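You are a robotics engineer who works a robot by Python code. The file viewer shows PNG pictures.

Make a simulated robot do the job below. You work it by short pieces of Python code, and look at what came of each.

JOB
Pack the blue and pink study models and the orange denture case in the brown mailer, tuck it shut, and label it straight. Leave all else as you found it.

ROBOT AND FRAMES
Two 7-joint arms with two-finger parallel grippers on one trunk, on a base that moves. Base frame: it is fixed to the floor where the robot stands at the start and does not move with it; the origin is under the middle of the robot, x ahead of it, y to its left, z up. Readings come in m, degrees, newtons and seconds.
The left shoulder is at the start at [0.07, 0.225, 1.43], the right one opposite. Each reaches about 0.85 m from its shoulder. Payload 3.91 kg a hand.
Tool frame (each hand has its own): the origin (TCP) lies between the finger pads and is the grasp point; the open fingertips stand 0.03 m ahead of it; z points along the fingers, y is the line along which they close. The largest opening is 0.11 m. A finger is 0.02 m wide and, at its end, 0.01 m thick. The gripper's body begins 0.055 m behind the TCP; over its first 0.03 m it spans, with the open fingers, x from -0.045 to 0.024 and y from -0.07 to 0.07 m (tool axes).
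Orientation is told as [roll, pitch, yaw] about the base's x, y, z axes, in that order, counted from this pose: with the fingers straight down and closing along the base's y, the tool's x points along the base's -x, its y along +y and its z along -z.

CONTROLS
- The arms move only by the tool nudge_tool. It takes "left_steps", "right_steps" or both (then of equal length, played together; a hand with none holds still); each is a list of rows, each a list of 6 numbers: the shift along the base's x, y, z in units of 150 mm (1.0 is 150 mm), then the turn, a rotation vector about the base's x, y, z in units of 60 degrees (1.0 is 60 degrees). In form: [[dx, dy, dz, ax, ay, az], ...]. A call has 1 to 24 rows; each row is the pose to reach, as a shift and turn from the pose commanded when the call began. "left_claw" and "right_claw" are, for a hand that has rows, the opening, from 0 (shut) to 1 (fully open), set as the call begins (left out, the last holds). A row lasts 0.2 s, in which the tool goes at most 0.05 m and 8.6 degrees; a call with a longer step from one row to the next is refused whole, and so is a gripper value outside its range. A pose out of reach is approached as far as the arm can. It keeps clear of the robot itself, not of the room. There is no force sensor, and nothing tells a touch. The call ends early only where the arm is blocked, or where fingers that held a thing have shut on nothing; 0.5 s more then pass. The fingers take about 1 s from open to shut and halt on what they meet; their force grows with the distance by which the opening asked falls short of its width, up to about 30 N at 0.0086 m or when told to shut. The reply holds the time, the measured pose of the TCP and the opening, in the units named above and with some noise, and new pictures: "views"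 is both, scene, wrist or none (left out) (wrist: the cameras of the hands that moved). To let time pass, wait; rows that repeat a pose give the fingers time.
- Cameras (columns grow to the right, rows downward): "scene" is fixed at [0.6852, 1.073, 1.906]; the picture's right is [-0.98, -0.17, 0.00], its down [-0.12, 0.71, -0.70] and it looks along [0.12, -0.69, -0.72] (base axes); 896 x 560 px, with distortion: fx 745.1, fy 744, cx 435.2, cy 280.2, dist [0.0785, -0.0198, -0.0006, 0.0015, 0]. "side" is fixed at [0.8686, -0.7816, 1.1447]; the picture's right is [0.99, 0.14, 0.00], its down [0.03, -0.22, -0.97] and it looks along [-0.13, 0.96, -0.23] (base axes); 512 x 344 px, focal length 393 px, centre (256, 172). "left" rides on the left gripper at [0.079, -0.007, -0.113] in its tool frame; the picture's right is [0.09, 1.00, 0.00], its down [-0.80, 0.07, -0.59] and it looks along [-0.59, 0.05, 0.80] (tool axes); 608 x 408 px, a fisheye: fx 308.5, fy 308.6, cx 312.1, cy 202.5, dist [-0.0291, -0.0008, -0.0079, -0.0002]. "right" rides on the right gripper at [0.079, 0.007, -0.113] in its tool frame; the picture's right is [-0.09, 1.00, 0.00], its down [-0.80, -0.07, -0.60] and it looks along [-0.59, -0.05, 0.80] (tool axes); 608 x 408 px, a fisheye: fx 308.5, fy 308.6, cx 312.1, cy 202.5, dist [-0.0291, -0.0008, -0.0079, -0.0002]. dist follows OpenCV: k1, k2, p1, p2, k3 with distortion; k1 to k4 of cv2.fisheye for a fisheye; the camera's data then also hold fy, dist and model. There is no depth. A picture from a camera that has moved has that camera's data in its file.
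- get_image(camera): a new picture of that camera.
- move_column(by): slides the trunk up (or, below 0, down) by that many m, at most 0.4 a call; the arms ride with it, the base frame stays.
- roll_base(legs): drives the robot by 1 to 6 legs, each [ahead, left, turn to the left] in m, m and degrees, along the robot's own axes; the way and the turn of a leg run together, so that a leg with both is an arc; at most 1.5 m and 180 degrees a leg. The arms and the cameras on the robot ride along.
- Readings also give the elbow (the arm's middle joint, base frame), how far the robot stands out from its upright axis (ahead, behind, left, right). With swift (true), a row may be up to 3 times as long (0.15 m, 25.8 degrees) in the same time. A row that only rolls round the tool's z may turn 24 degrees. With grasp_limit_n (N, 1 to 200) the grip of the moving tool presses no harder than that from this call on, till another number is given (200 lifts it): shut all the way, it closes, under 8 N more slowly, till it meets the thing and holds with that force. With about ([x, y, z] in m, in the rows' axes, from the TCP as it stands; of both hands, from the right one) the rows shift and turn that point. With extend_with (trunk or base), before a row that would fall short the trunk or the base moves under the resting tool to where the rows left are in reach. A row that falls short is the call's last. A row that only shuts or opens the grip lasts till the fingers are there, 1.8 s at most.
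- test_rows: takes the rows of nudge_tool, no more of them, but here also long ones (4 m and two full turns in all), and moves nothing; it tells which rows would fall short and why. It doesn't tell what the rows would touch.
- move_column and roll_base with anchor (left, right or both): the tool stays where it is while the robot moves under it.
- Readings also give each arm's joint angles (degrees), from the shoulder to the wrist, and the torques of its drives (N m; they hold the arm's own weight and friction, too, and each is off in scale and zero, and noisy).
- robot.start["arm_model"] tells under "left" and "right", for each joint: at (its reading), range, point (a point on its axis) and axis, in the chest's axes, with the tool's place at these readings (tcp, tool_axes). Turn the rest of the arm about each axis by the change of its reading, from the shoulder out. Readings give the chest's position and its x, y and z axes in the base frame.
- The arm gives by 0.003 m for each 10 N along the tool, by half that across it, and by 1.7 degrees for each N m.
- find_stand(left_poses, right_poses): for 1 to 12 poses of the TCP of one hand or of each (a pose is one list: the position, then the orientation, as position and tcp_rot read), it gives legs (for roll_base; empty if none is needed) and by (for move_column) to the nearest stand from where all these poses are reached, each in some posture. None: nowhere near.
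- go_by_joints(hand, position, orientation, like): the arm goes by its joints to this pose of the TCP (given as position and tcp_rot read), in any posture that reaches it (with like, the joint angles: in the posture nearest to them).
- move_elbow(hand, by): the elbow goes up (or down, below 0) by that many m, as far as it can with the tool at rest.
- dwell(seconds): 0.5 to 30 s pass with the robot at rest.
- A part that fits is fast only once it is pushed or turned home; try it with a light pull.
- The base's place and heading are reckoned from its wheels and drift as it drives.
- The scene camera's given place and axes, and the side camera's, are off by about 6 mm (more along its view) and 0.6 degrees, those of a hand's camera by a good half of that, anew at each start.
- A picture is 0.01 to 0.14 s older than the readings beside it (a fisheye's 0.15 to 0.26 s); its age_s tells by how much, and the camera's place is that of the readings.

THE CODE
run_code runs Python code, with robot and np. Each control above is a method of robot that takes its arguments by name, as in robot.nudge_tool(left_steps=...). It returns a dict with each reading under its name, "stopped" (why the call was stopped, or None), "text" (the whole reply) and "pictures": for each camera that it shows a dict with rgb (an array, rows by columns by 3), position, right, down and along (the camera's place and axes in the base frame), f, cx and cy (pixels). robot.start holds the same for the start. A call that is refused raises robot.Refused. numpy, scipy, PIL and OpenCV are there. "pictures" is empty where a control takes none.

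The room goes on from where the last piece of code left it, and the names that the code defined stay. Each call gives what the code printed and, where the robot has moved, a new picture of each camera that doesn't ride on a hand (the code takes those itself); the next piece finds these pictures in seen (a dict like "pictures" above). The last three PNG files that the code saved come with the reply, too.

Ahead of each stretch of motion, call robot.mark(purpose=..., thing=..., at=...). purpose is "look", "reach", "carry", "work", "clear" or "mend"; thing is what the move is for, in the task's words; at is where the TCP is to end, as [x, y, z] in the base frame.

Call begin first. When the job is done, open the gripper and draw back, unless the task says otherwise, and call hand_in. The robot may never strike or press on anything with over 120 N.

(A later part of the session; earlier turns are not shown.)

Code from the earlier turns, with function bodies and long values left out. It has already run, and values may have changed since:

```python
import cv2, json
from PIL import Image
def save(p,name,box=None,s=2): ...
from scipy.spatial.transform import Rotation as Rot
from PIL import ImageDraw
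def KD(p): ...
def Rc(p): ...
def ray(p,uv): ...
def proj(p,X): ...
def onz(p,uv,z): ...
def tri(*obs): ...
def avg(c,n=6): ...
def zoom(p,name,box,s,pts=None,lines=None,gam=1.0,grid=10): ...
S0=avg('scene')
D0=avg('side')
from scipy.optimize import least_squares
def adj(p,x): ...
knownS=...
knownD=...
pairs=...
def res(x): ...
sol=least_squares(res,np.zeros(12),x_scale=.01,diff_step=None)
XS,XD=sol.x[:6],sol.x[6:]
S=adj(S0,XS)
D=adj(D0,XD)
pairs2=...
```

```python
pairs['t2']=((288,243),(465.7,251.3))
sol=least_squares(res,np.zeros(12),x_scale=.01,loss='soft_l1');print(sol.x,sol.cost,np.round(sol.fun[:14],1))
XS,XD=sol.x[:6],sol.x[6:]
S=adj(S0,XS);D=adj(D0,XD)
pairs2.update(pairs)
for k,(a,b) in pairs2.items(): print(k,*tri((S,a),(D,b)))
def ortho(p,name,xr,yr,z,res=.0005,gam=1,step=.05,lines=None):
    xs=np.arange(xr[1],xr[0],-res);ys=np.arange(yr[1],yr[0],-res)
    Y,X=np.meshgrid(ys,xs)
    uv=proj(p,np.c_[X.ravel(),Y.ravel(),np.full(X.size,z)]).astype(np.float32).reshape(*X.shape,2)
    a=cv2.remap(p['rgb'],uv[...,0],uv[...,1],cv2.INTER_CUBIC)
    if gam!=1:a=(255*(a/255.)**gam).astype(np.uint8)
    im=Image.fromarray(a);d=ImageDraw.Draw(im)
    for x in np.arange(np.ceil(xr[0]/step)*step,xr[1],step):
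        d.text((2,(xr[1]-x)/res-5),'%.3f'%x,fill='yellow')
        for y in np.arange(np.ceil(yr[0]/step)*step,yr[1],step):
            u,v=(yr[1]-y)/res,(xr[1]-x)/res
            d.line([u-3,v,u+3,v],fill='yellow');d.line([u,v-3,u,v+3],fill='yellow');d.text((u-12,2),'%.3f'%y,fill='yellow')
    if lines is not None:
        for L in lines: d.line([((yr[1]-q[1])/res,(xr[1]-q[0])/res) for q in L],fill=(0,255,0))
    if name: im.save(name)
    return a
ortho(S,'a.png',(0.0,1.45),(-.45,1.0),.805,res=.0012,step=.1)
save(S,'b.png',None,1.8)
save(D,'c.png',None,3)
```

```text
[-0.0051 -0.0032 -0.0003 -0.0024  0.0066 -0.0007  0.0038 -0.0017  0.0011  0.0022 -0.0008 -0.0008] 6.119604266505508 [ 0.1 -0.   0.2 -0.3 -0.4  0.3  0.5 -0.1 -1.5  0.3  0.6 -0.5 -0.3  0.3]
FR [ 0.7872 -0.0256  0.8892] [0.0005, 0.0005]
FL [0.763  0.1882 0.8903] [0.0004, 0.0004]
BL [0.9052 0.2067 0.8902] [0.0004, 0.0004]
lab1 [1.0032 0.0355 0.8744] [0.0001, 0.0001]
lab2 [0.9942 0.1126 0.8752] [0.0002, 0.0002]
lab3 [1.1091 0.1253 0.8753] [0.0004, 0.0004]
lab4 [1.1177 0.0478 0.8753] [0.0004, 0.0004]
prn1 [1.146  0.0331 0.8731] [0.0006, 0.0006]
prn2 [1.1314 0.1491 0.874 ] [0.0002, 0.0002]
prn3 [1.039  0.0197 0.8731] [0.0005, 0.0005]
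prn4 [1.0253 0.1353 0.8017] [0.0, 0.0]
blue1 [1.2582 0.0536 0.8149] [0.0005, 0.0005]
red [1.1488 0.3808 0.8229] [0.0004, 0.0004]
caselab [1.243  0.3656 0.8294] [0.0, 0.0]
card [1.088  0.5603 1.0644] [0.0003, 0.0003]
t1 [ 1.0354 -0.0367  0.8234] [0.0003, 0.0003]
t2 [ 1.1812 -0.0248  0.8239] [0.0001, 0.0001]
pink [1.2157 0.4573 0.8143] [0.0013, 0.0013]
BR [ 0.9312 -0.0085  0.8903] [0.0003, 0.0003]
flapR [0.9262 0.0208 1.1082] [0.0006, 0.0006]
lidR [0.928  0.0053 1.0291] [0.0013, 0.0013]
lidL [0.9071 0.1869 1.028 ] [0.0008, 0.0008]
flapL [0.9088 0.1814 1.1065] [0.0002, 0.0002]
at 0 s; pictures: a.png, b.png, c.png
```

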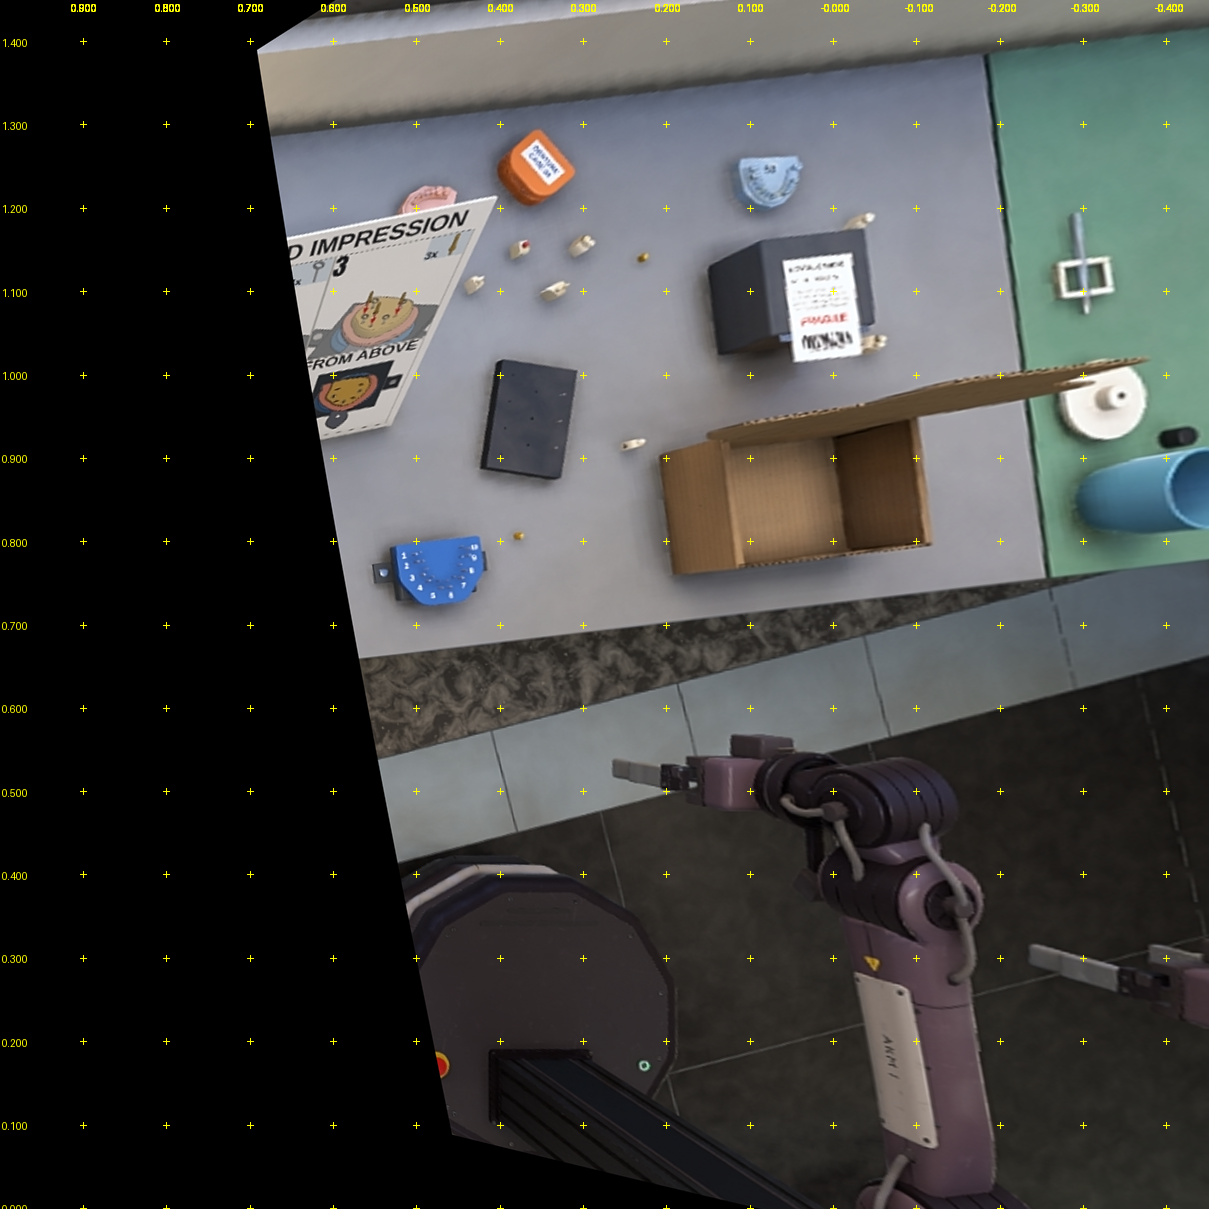

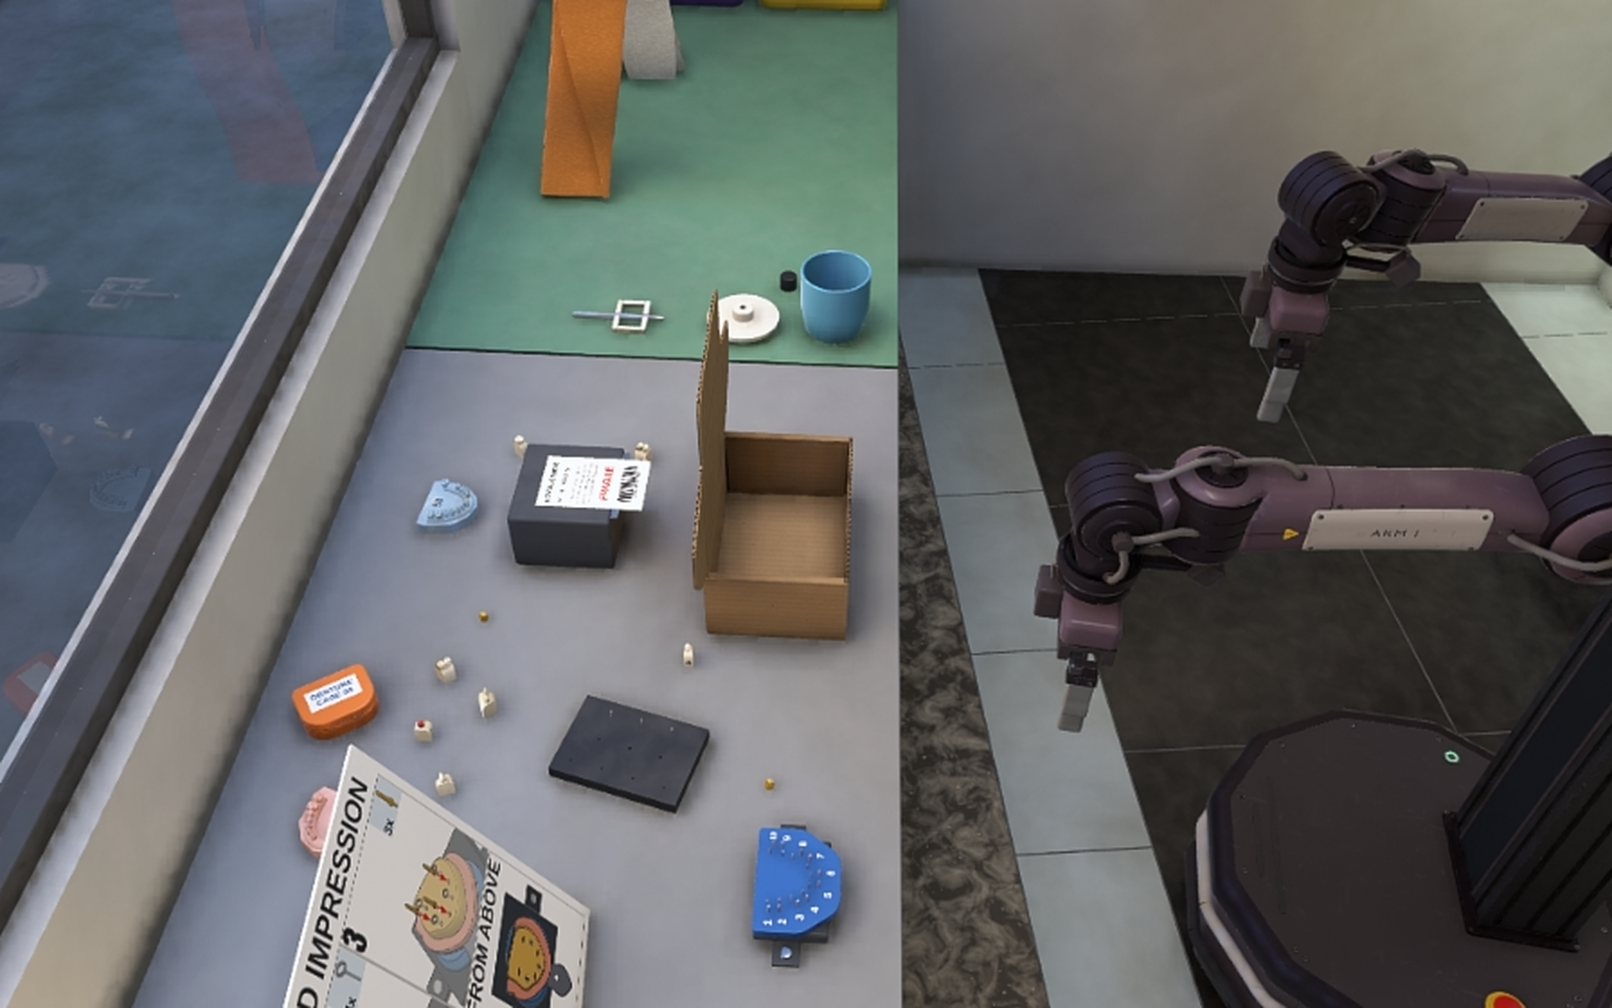

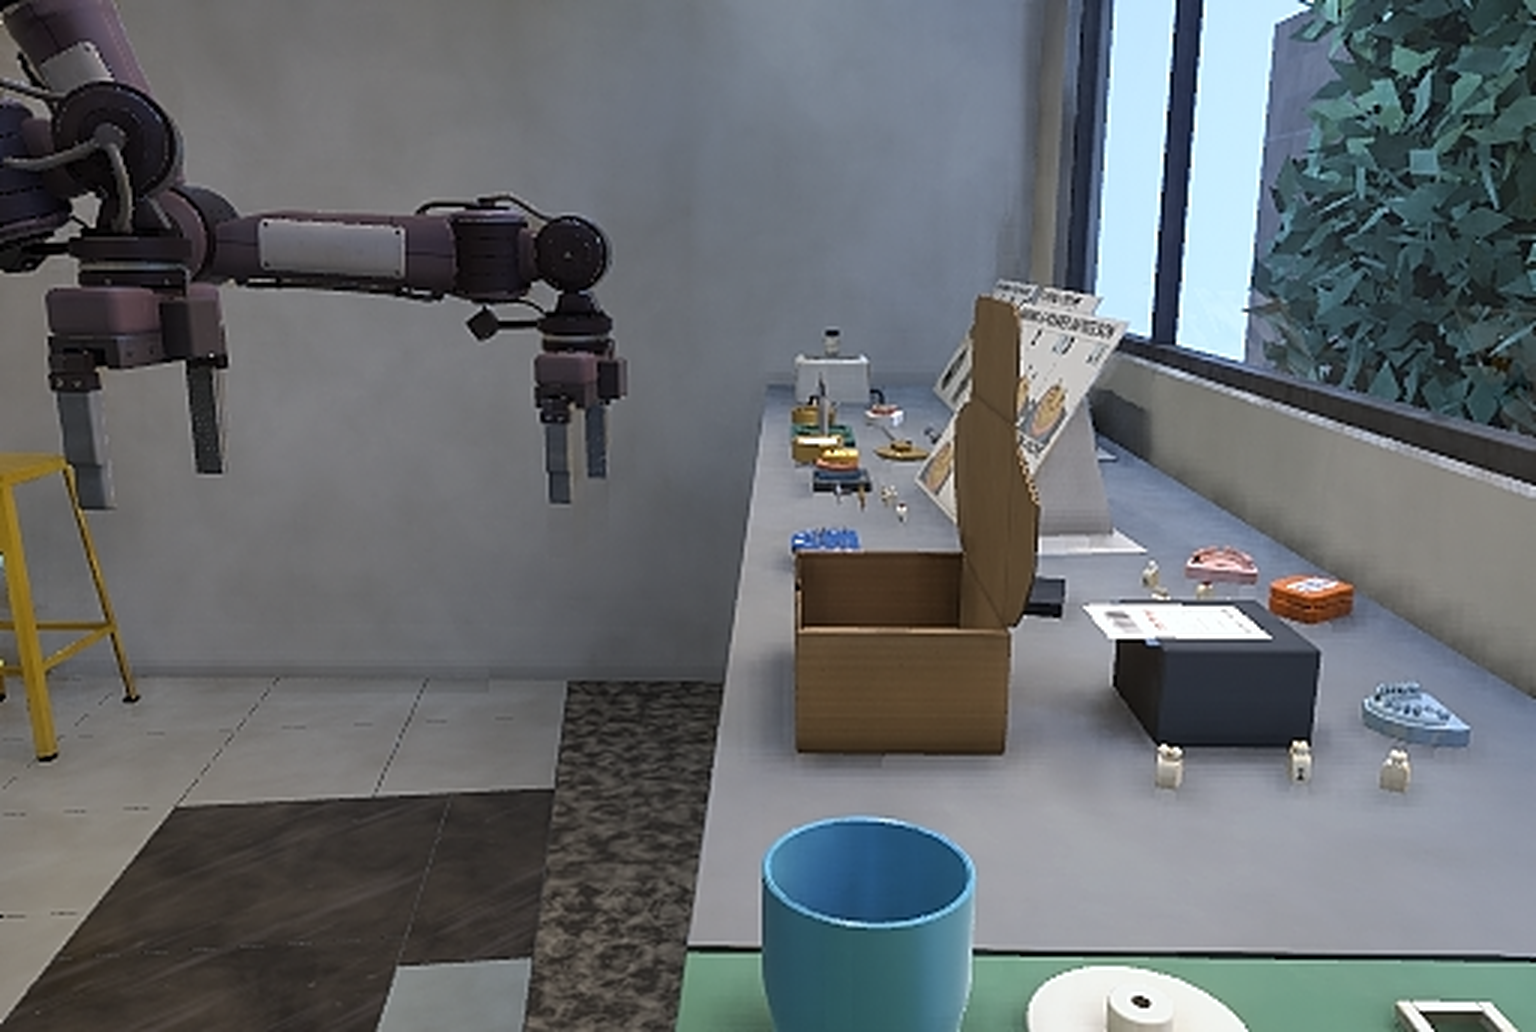

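```python
TH=np.radians(6.7);O=np.array([.8467,.090,0]);RT=Rot.from_euler('z',TH).as_matrix()
def W(u,v=None,z=None):
    a=np.array([u,v,z],float) if v is not None else np.array(u,float)
    return O+a@RT.T
def Tb(X): return (np.array(X)-O)@RT
def onpl(p,uv,X0,n):
    o,d=ray(p,uv);return o+d*((np.array(X0)-o)@n)/(d@n)
print('box bottom',onz(S,(469.3,354.8),.801),onz(S,(392.5,351.3),.801),onz(D,(265,250.3),.801),onz(D,(334,251),.801))
for k in ['FR','FL','BL','BR','lidR','lidL','flapR','flapL','lab1','lab2','lab3','lab4','prn3','card','t1']:
    print(k,Tb(tri((S,pairs2[k][0]),(D,pairs2[k][1]))[0]))
print('wingR',[Tb(onpl(S,uv,W(.072,0,0),RT[:,0])) for uv in [(403,177.5),(403.5,215)]],Tb(tri((S,(403,177.5)),(D,(346,168)))[0]),tri((S,(403,177.5)),(D,(346,168)))[1])
print('wingR side',[Tb(onpl(D,uv,W(.072,0,0),RT[:,0])) for uv in [(338.5,148),(346,168),(345,191),(340,206)]])
print('wingL',Tb(tri((S,(385,310)),(D,(318,139)))[0]),tri((S,(385,310)),(D,(318,139)))[1],Tb(tri((S,(385.5,326.5)),(D,(317.7,163)))[0]))
print('pink back',onz(D,(394.5,188.5),.8135),onz(D,(418.8,190.2),.8135),[onz(S,uv,.8135) for uv in [(180.3,436.7),(186,440),(170,447),(165.5,456),(166.5,464),(172,472)]])
print('card',tri((S,(327.5,508)),(D,(304.5,159))), onz(S,(327.5,508),.85),onz(S,(327.5,508),.87))
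print('base',[onz(S,(665,470),z) for z in (.2,.3)],[onz(S,(815,515),z) for z in (.2,.3)],[onz(S,(805,455),z) for z in (.2,.3)])
print('wall',Tb(onz(S,(225,193),.801)),Tb(onz(S,(75,558),.801)),'edge',Tb(onz(S,(499,204),.801)),Tb(onz(S,(501,558),.801)))
ortho(S,'a.png',(1.05,1.33),(.28,.58),.8135,res=.0003,step=.02)
ortho(S,'b.png',(1.15,1.33),(-.02,.18),.8135,res=.00025,step=.02)
print(robot.find_stand(left_poses=[[1.195,.5,.83,0,0,-29],[1.243,.366,.835,0,-20,45],[.85,.12,.835,0,-20,7]],right_poses=[[1.235,.085,.83,0,-20,0],[.87,.05,.835,0,-20,7]]))
print(robot.test_rows(right_steps=[[0,-1,0,0,0,0]]))
```

```text
box bottom [0.7613 0.1885 0.801 ] [0.9056 0.206  0.801 ] [ 0.788  -0.0235  0.801 ] [ 0.9311 -0.0072  0.801 ]
FR [-0.0726 -0.1078  0.8892]
FL [-0.0717  0.1072  0.8903]
BL [0.0717 0.1091 0.8902]
BR [ 0.0724 -0.1077  0.8903]
lidR [ 0.0709 -0.0936  1.0291]
lidL [0.0713 0.0892 1.028 ]
flapR [ 0.0709 -0.078   1.1082]
flapL [0.0723 0.0836 1.1065]
lab1 [ 0.1491 -0.0724  0.8744]
lab2 [0.1491 0.0052 0.8752]
lab3 [0.2647 0.0044 0.8753]
lab4 [ 0.2642 -0.0735  0.8753]
prn3 [ 0.1828 -0.0923  0.8731]
card [0.2946 0.439  1.0644]
t1 [ 0.1727 -0.1478  0.8234]
wingR [array([ 0.072 , -0.1758,  0.9939]), array([ 0.072 , -0.1632,  0.9075])] [ 0.0725 -0.1764  0.9936] [0.0005, 0.0005]
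wingR side [array([ 0.072 , -0.1028,  1.0179]), array([ 0.072 , -0.181 ,  0.9948]), array([ 0.072 , -0.183 ,  0.9526]), array([ 0.072 , -0.1458,  0.9121])]
wingL [0.0707 0.1783 0.9953] [0.0003, 0.0003] [0.072  0.1615 0.9335]
pink back [1.1467 0.4725 0.8135] [1.2182 0.4623 0.8135] [array([1.2147, 0.4574, 0.8135]), array([1.2027, 0.4618, 0.8135]), array([1.2231, 0.4788, 0.8135]), array([1.2232, 0.4959, 0.8135]), array([1.2153, 0.5095, 0.8135]), array([1.2005, 0.5217, 0.8135])]
card (array([0.888 , 0.5775, 0.8874]), [0.0304, 0.0304]) [0.928  0.5579 0.85  ] [0.9233 0.5676 0.87  ]
base [array([ 0.2648, -0.0118,  0.2   ]), array([0.2891, 0.0516, 0.3   ])] [array([-0.0796,  0.0436,  0.2   ]), array([-0.0351,  0.1037,  0.3   ])] [array([-0.0855, -0.1237,  0.2   ]), array([-0.0406, -0.0537,  0.3   ])]
wall [ 0.5039 -0.3363  0.801 ] [0.5047 0.5267 0.801 ] edge [-0.1307 -0.339   0.801 ] [-0.1298  0.4943  0.801 ]
{'stopped': None, 'text': 'legs: [[0.675, 0.225, 0.0]]\nby: -0.1', 'legs': [[0.675, 0.225, 0.0]], 'by': -0.1, 'pictures': {}}
{'stopped': None, 'text': "right hand would fall short: row 1 (row 1: the arm would meet the robot's body; short by 0.112 m and 0.0 degrees; another posture of the arm reaches the last pose; with extend_with the robot looks for a place from which the rows are in reach)", 'right hand would fall short': "row 1 (row 1: the arm would meet the robot's body; short by 0.112 m and 0.0 degrees; another posture of the arm reaches the last pose; with extend_with the robot looks for a place from which the rows are in reach)", 'pictures': {}}
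at 0 s; pictures: scene, side, a.png, b.png
```

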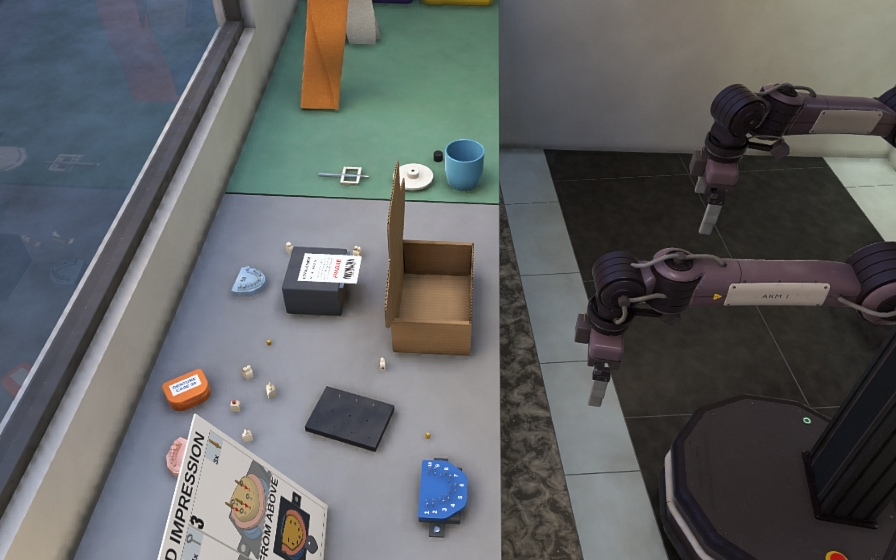

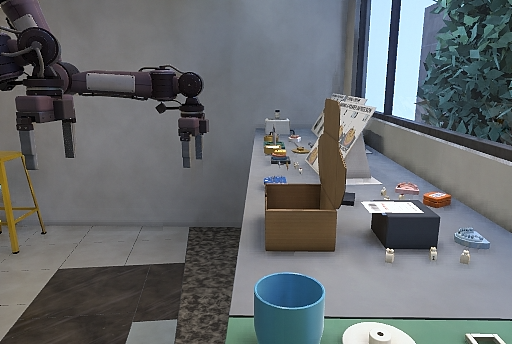

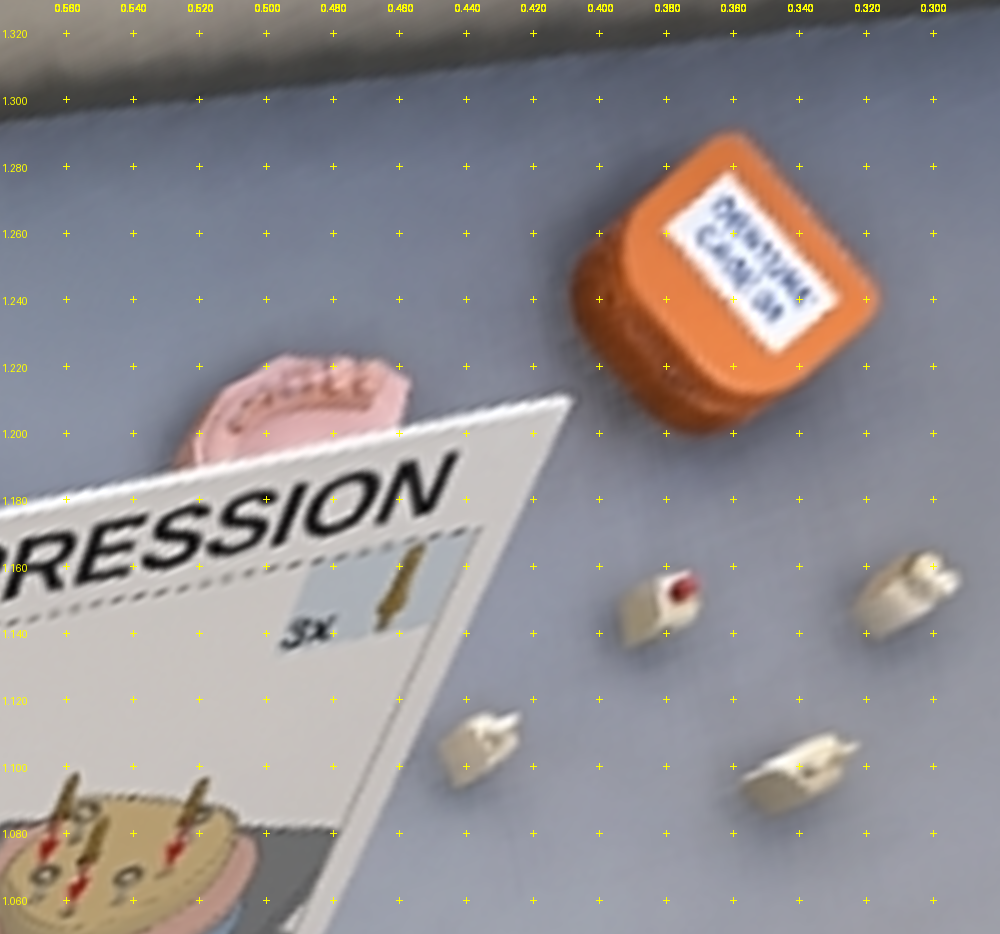

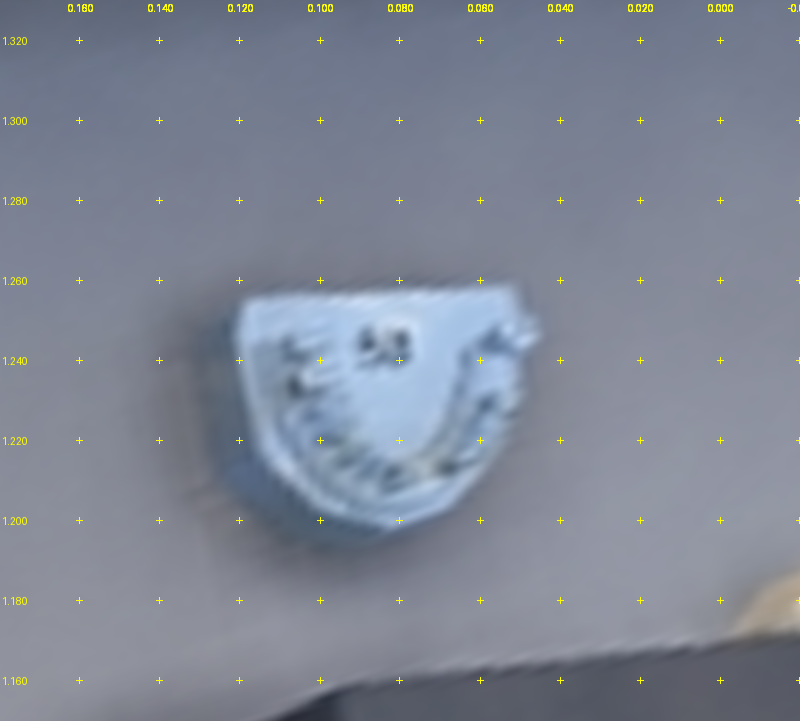

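```python
AM=robot.start['arm_model']
R0=np.diag([-1.,1,-1])
def rpy2R(r): return Rot.from_euler('xyz',r,degrees=True).as_matrix()@R0
def R2rpy(R): return Rot.from_matrix(R@R0.T).as_euler('xyz',degrees=True)
def rv(ax,deg):
    a=np.array(ax,float);a=a/np.linalg.norm(a);t=np.radians(deg)
    K=np.array([[0,-a[2],a[1]],[a[2],0,-a[0]],[-a[1],a[0],0]])
    return np.eye(3)+np.sin(t)*K+(1-np.cos(t))*K@K
def fk(h,q,chest):
    m=AM[h];R=chest[1].copy();t=np.array(chest[0],float);pts=[];axs=[]
    for i in range(7):
        p=np.array(m['point'][i]);a=np.array(m['axis'][i])
        pts.append(R@p+t);axs.append(R@a)
        Ri=rv(a,q[i]-m['at'][i]);t=t+R@(p-Ri@p);R=R@Ri
    return R@np.array(m['tcp'])+t,R@np.array(m['tool_axes']).T,np.array(pts),np.array(axs)
def ik(h,p,R,q0,chest,it=60,margin=2):
    q=np.array(q0,float);rg=np.array(AM[h]['range']);lo,hi=rg[:,0]+margin,rg[:,1]-margin
    for _ in range(it):
        x,Rr,pts,axs=fk(h,q,chest)
        e=np.r_[p-x,.3*Rot.from_matrix(R@Rr.T).as_rotvec()]
        if np.linalg.norm(e)<2e-4:break
        J=np.vstack([np.cross(axs,x-pts).T,.3*axs.T])
        dq=J.T@np.linalg.solve(J@J.T+1e-4*np.eye(6),e)
        bl=((q<=lo+1e-6)&(dq<0))|((q>=hi-1e-6)&(dq>0))
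        if bl.any():
            J[:,bl]=0;dq=J.T@np.linalg.solve(J@J.T+1e-4*np.eye(6),e)
        dq=np.degrees(dq);dq*=min(1,15/np.abs(dq).max());q=np.clip(q+dq,lo,hi)
    return q,np.linalg.norm(e),pts
def chest_at(u,v,z,yaw=0): return (W(u,v,z)+RT@rv([0,0,1],yaw)@[.006,0,0],RT@rv([0,0,1],yaw))
def TR(yaw=0,tilt=0,roll=0):
    "table frame: yaw, tilt (fingers point ahead, about closing axis), roll about the hand's ahead axis"
    return RT@rv([0,0,1],yaw)@rv([1,0,0],roll)@rv([0,1,0],-tilt)@R0
st=robot.start
ch0=(np.array(st['chest position']),np.array(st['chest axes']).T)
print(fk('left',st['left_joint angles'],ch0)[0],fk('right',st['right_joint angles'],ch0)[0])
print('blue',Tb([1.236,.0845,0]),'pink',Tb([1.188,.486,0]),'case',Tb([1.243,.369,0]))
for (u,v,z) in [(-.22,.03,1.33),(-.25,.03,1.30),(-.20,.03,1.36)]:
    ch=chest_at(u,v,z);print('stand',u,v,z,W(u,v,0))
    for n,h,p,R in [('blue','right',[1.236,.0845,.83],TR(-4,15)),('pink','left',[1.188,.486,.83],TR(65,15)),('pinkB','left',[1.19,.494,.83],TR(-25,10)),('case','left',[1.243,.369,.835],TR(34,20)),
        ('boxR','right',W(.03,-.045,.835),TR(0,15)),('boxL','left',W(.03,.045,.835),TR(0,15)),('boxF','left',W(-.03,0,.835),TR(0,0)),('boxFup','left',W(-.03,0,.95),TR(0,0))]:
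        q,e,pts=ik(h,np.array(p),R,[20,30,-20,80,0,-80,0],ch)
        print('  ',n,q.round(0),round(e,4),'elbow',Tb(pts[3]).round(3),'wrist',Tb(pts[5]).round(3))
```

```text
[0.5423 0.2832 0.95  ] [ 0.364  -0.0828  1.0181]
blue [ 0.386  -0.0509  0.    ] pink [0.3852 0.3535 0.    ] case [0.4261 0.2309 0.    ]
stand -0.22 0.03 1.33 [0.6247 0.0941 0.    ]
   blue [ 26.  -6. -20.  57.   9. -70.  16.] 0.0001 elbow [-0.001 -0.157  1.071] wrist [ 0.337 -0.047  1.014]
   pink [ 30.   4.  -4.  51.  29. -73.  39.] 0.0 elbow [0.02  0.275 1.082] wrist [0.364 0.309 1.014]
   pinkB [ 30.   8.  15.  51. -23. -74. -19.] 0.0 elbow [0.016 0.303 1.084] wrist [0.358 0.375 1.017]
   case [ 32.  -1. -15.  50.  19. -66.  30.] 0.0 elbow [0.026 0.243 1.086] wrist [0.372 0.194 1.014]
   boxR [ -5.  38. -69. 119.  25. -76.  49.] 0.0001 elbow [-0.16  -0.364  1.082] wrist [-0.019 -0.045  1.019]
   boxL [  7.  30. -80. 113.  22. -82.  59.] 0.0 elbow [-0.113  0.386  1.063] wrist [-0.019  0.045  1.019]
   boxF [ -7.  18. -68. 110.  14. -91.  55.] 0.0 elbow [-0.176  0.328  1.04 ] wrist [-0.03  -0.     1.025]
   boxFup [  -5.   16.  -67.  126.    6. -110.   62.] 0.0 elbow [-0.164  0.318  1.037] wrist [-0.03 -0.    1.14]
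stand -0.25 0.03 1.3 [0.5949 0.0906 0.    ]
   blue [ 32.  -7. -18.  53.   8. -72.  15.] 0.0 elbow [-0.005 -0.151  1.059] wrist [ 0.337 -0.047  1.014]
   pink [ 37.   4.  -5.  46.  29. -75.  39.] 0.0002 elbow [0.018 0.275 1.074] wrist [0.364 0.309 1.014]
   pinkB [ 36.   9.  14.  46. -22. -75. -20.] 0.0 elbow [0.014 0.305 1.075] wrist [0.358 0.375 1.017]
   case [ 38.  -2. -15.  44.  19. -67.  29.] 0.0001 elbow [0.024 0.239 1.078] wrist [0.372 0.194 1.014]
   boxR [ -7.  35. -59. 122.  17. -81.  47.] 0.0 elbow [-0.2   -0.353  1.045] wrist [-0.019 -0.045  1.019]
   boxL [  4.  28. -71. 116.  17. -86.  56.] 0.0 elbow [-0.151  0.378  1.028] wrist [-0.019  0.045  1.019]
   boxF [ -6.  15. -63. 112.  13. -96.  52.] 0.0 elbow [-0.201  0.316  1.007] wrist [-0.03  -0.     1.025]
   boxFup [  -5.   13.  -61.  127.    5. -113.   57.] 0.0098 elbow [-0.214  0.289  1.004] wrist [-0.033  0.006  1.133]
stand -0.2 0.03 1.36 [0.6446 0.0965 0.    ]
   blue [ 23.  -6. -21.  57.   9. -67.  17.] 0.0001 elbow [ 0.004 -0.159  1.093] wrist [ 0.337 -0.047  1.014]
   pink [ 27.   4.  -3.  52.  28. -70.  39.] 0.0 elbow [0.024 0.272 1.102] wrist [0.364 0.309 1.014]
   pinkB [ 26.   9.  14.  51. -24. -70. -19.] 0.0 elbow [0.021 0.304 1.104] wrist [0.358 0.375 1.017]
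   case [ 28.  -1. -15.  50.  19. -63.  31.] 0.0 elbow [0.031 0.244 1.106] wrist [0.372 0.194 1.014]
   boxR [ -7.  36. -72. 114.  33. -71.  44.] 0.0002 elbow [-0.15  -0.358  1.108] wrist [-0.019 -0.045  1.019]
   boxL [  6.  29. -84. 109.  29. -78.  57.] 0.0 elbow [-0.097  0.382  1.09 ] wrist [-0.019  0.045  1.019]
   boxF [ -8.  18. -71. 106.  16. -86.  56.] 0.0001 elbow [-0.16   0.331  1.071] wrist [-0.03   0.     1.025]
   boxFup [  -5.   19.  -70.  124.    6. -104.   66.] 0.0 elbow [-0.148  0.334  1.071] wrist [-0.03 -0.    1.14]
at 0 s; pictures: none, as the robot has not moved
```

```python
def show(r,keys=None):
    global st
    st=r
    print('stopped:',r['stopped'],'t',r['clock'],'base',r['robot x, y, heading'],'chest z',r['chest position'][2])
    for h in ['left','right']:
        print(h,'T',Tb(r[h+'_position']).round(4),'rot',r[h+'_tcp_rot'],'w',r[h+'_gripper_width'],'q',r[h+'_joint angles'],'elb',Tb(r[h+'_elbow']).round(3))
robot.mark(purpose='reach',thing='blue study model',at=[0.77,0.03,1.018])
r=robot.roll_base(legs=[[0.399,0.046,6.7]]);show(r)
L1=avg('left',4);R1=avg('right',4)
save(L1,'a.png',None,2);save(R1,'b.png',None,2)
```

```text
stopped: None t 3.3 base [0.4035, 0.0705, 6.6] chest z 1.4296
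left T [0.1033 0.3137 0.9487] rot [-0.1, 0.1, 6.5] w 0.1099 q [18.4, 2.1, 6.3, 72.8, 3.8, -91.2, -10.5] elb [-0.259  0.267  1.152]
right T [-0.0759 -0.0522  1.0172] rot [-0.1, 0.1, 6.5] w 0.11 q [-8.5, 2.6, -24.2, 114.5, -4.5, -105.6, 28.6] elb [-0.401 -0.201  1.13 ]
at 3 s; pictures: scene, side, a.png, b.png
```

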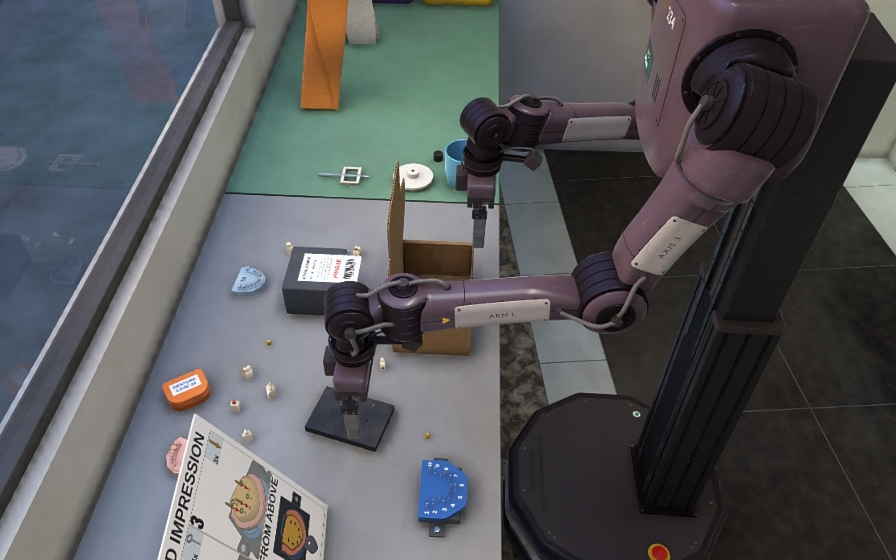

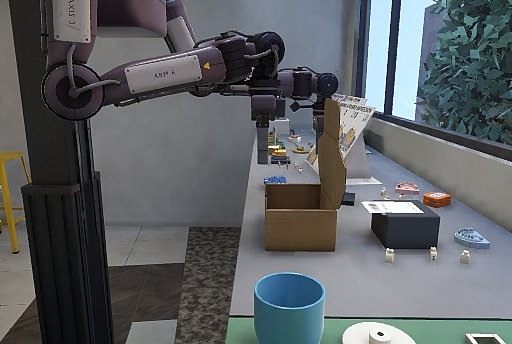

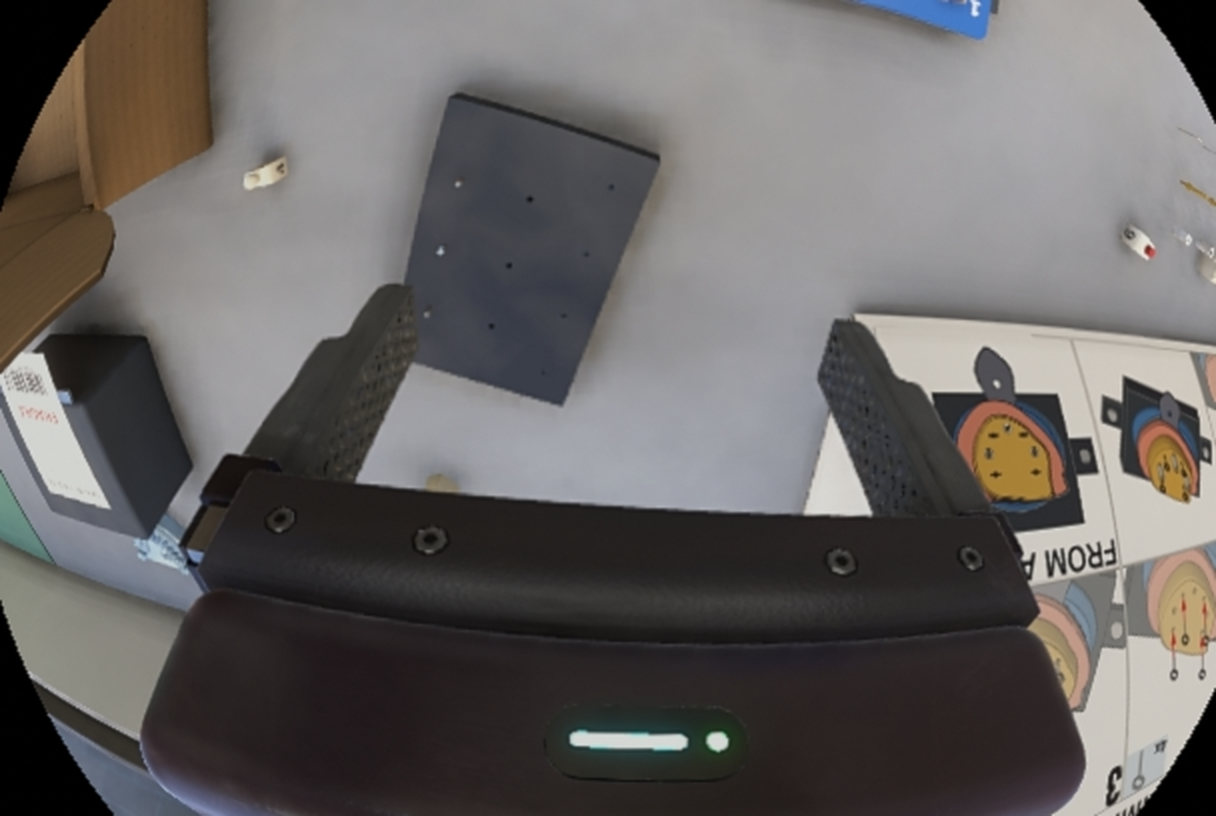

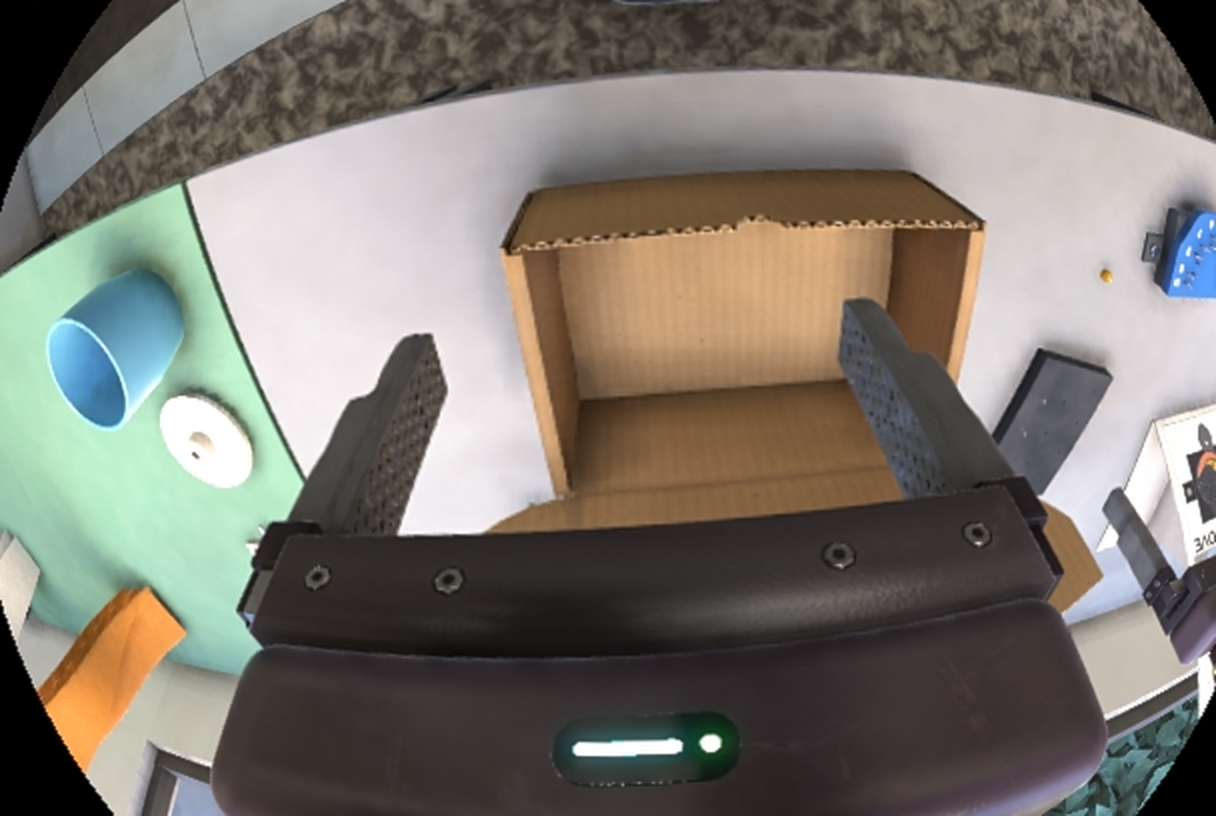

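```python
def fixed(n=4): return adj(avg('scene',n),XS),adj(avg('side',n),XD)
S1,D1=fixed()
for uv in [(167,5),(166,30),(155,37),(100,36)]:
    print(uv,[Tb(onpl(D1,uv,W(0,v,0),RT[:,1])).round(3) for v in (-.10,.03,.16)])
for uv in [(652,10),(638,130),(655,175)]:
    print(uv,[Tb(onpl(S1,uv,W(0,v,0),RT[:,1])).round(3) for v in (-.10,.03,.16)])
print('column',[Tb(onpl(D1,(105,200),W(0,v,0),RT[:,1])).round(3) for v in (-.04,.1)])
def boxlines(du=0,dv=0):
    Ls=[]
    for z in (.801,.890): Ls.append([W(u+du,v+dv,z) for u,v in [(-.072,-.108),(-.072,.108),(.072,.108),(.072,-.108),(-.072,-.108)]])
    Ls.append([W(.072+du,v+dv,z) for v,z in [(-.093,.892),(-.177,.935),(-.177,.995),(-.093,1.028),(-.08,1.108),(.08,1.108),(.093,1.028),(.177,.995),(.177,.935),(.093,.892)]])
    return Ls
def fingerlines(h,r=None):
    r=r or st;p=np.array(r[h+'_position']);R=rpy2R(r[h+'_tcp_rot']);w=r[h+'_gripper_width']/2;Ls=[]
    for s in (-1,1):
        Ls.append([p+R@np.array(a) for a in [(-.01,s*w,-.04),(-.01,s*w,.03),(.01,s*w,.03),(.01,s*w,-.04)]])
    return Ls
zoom(R1,'a.png',(220,60,608,340),4,lines=boxlines()+fingerlines('right')+fingerlines('left'),grid=20)
zoom(L1,'b.png',(0,0,608,300),2.6,lines=boxlines()+fingerlines('left'),grid=20)
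zoom(S1,'c.png',(290,150,520,460),4.5,lines=boxlines()+fingerlines('right')+fingerlines('left'),gam=.8)
```

```text
(167, 5) [array([-0.255, -0.1  ,  1.283]), array([-0.285,  0.03 ,  1.306]), array([-0.315,  0.16 ,  1.329])]
(166, 30) [array([-0.259, -0.1  ,  1.239]), array([-0.29 ,  0.03 ,  1.255]), array([-0.321,  0.16 ,  1.27 ])]
(155, 37) [array([-0.28 , -0.1  ,  1.227]), array([-0.315,  0.03 ,  1.24 ]), array([-0.349,  0.16 ,  1.254])]
(100, 36) [array([-0.384, -0.1  ,  1.228]), array([-0.436,  0.03 ,  1.242]), array([-0.488,  0.16 ,  1.256])]
(652, 10) [array([-0.316, -0.1  ,  1.382]), array([-0.285,  0.03 ,  1.445]), array([-0.253,  0.16 ,  1.507])]
(638, 130) [array([-0.339, -0.1  ,  1.173]), array([-0.305,  0.03 ,  1.26 ]), array([-0.271,  0.16 ,  1.347])]
(655, 175) [array([-0.388, -0.1  ,  1.08 ]), array([-0.348,  0.03 ,  1.178]), array([-0.308,  0.16 ,  1.276])]
column [array([-0.428, -0.04 ,  0.888]), array([-0.487,  0.1  ,  0.845])]
at 3 s; pictures: a.png, b.png, c.png
```

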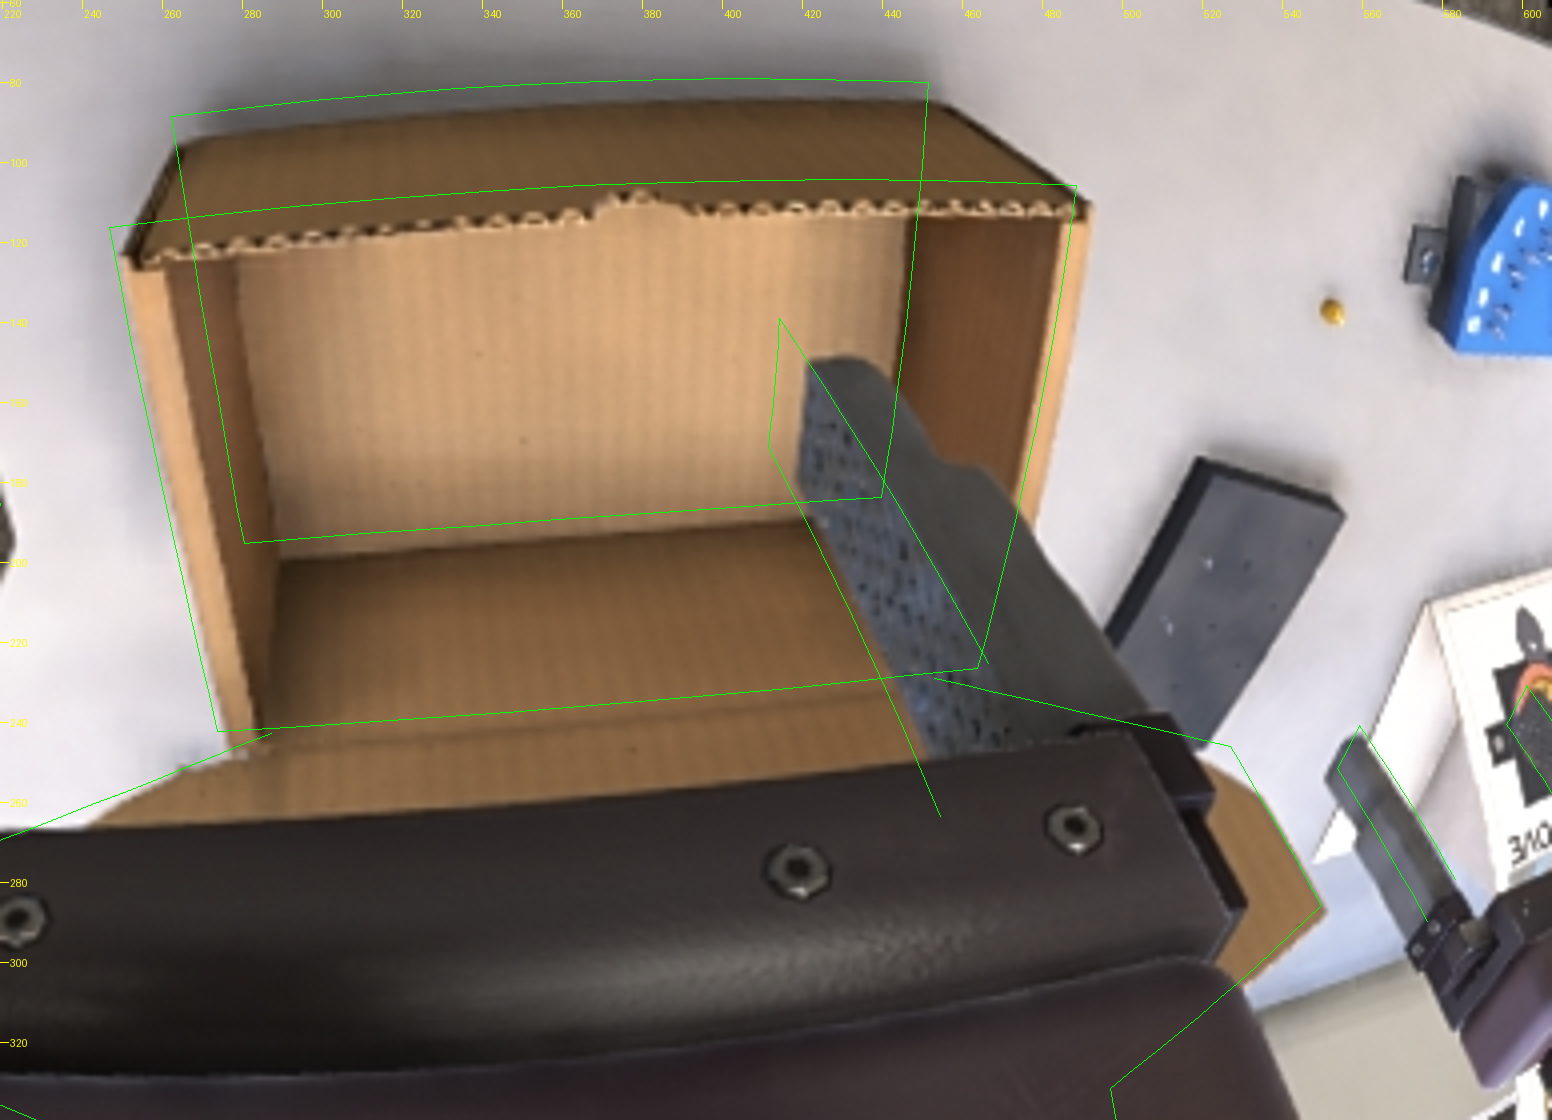

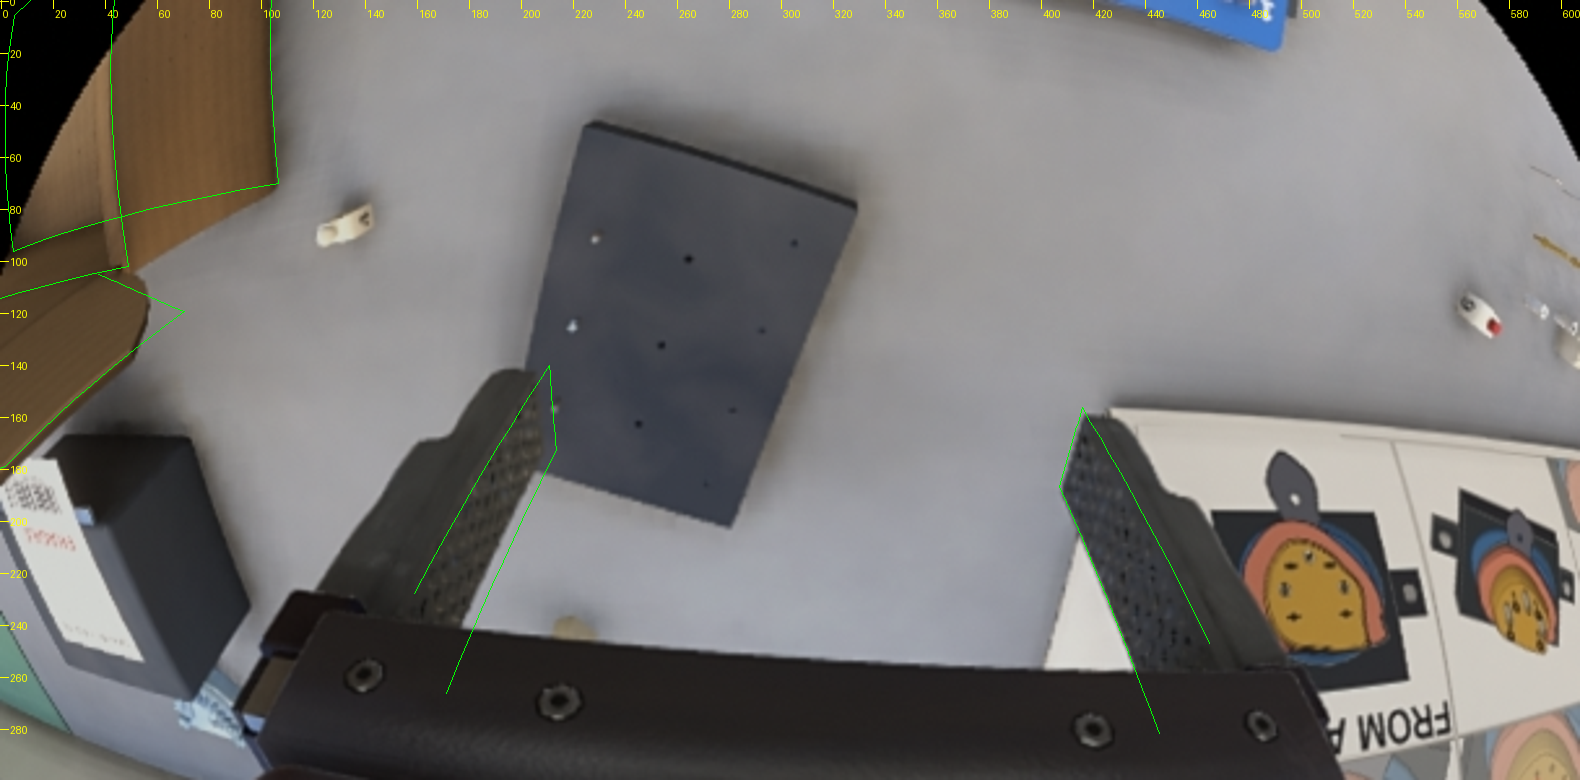

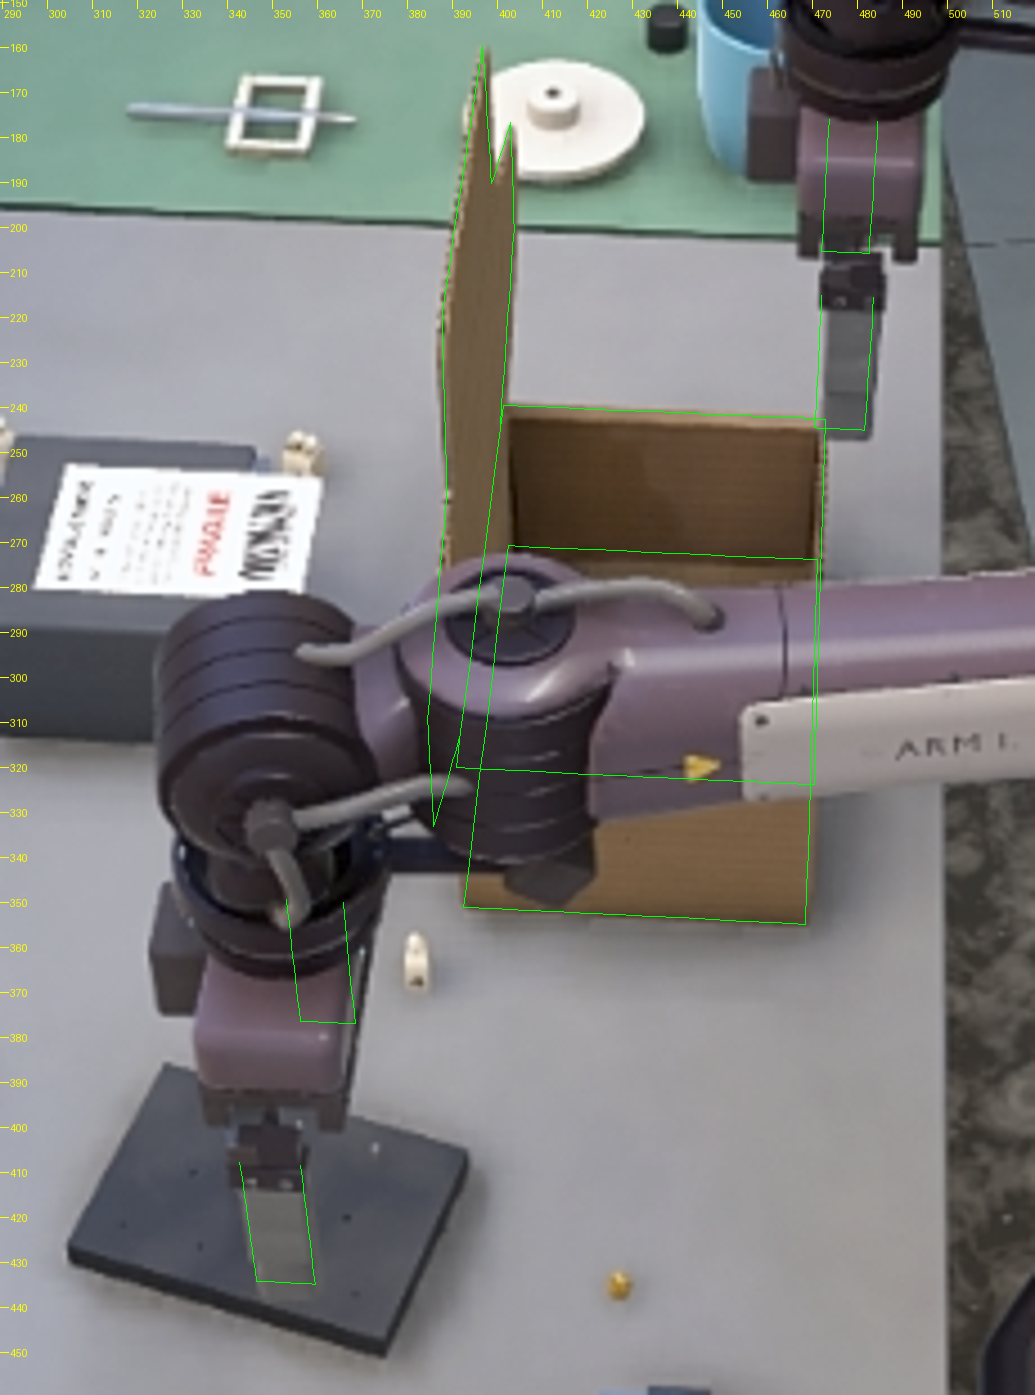

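```python
zoom(R1,'a.png',(110,130,270,320),6,gam=.6)
zoom(L1,'b.png',(90,30,340,300),5,gam=.6)
zoom(S0,'c.png',(295,345,445,465),8,gam=.6)
```

```text
at 3 s; pictures: a.png, b.png, c.png
```

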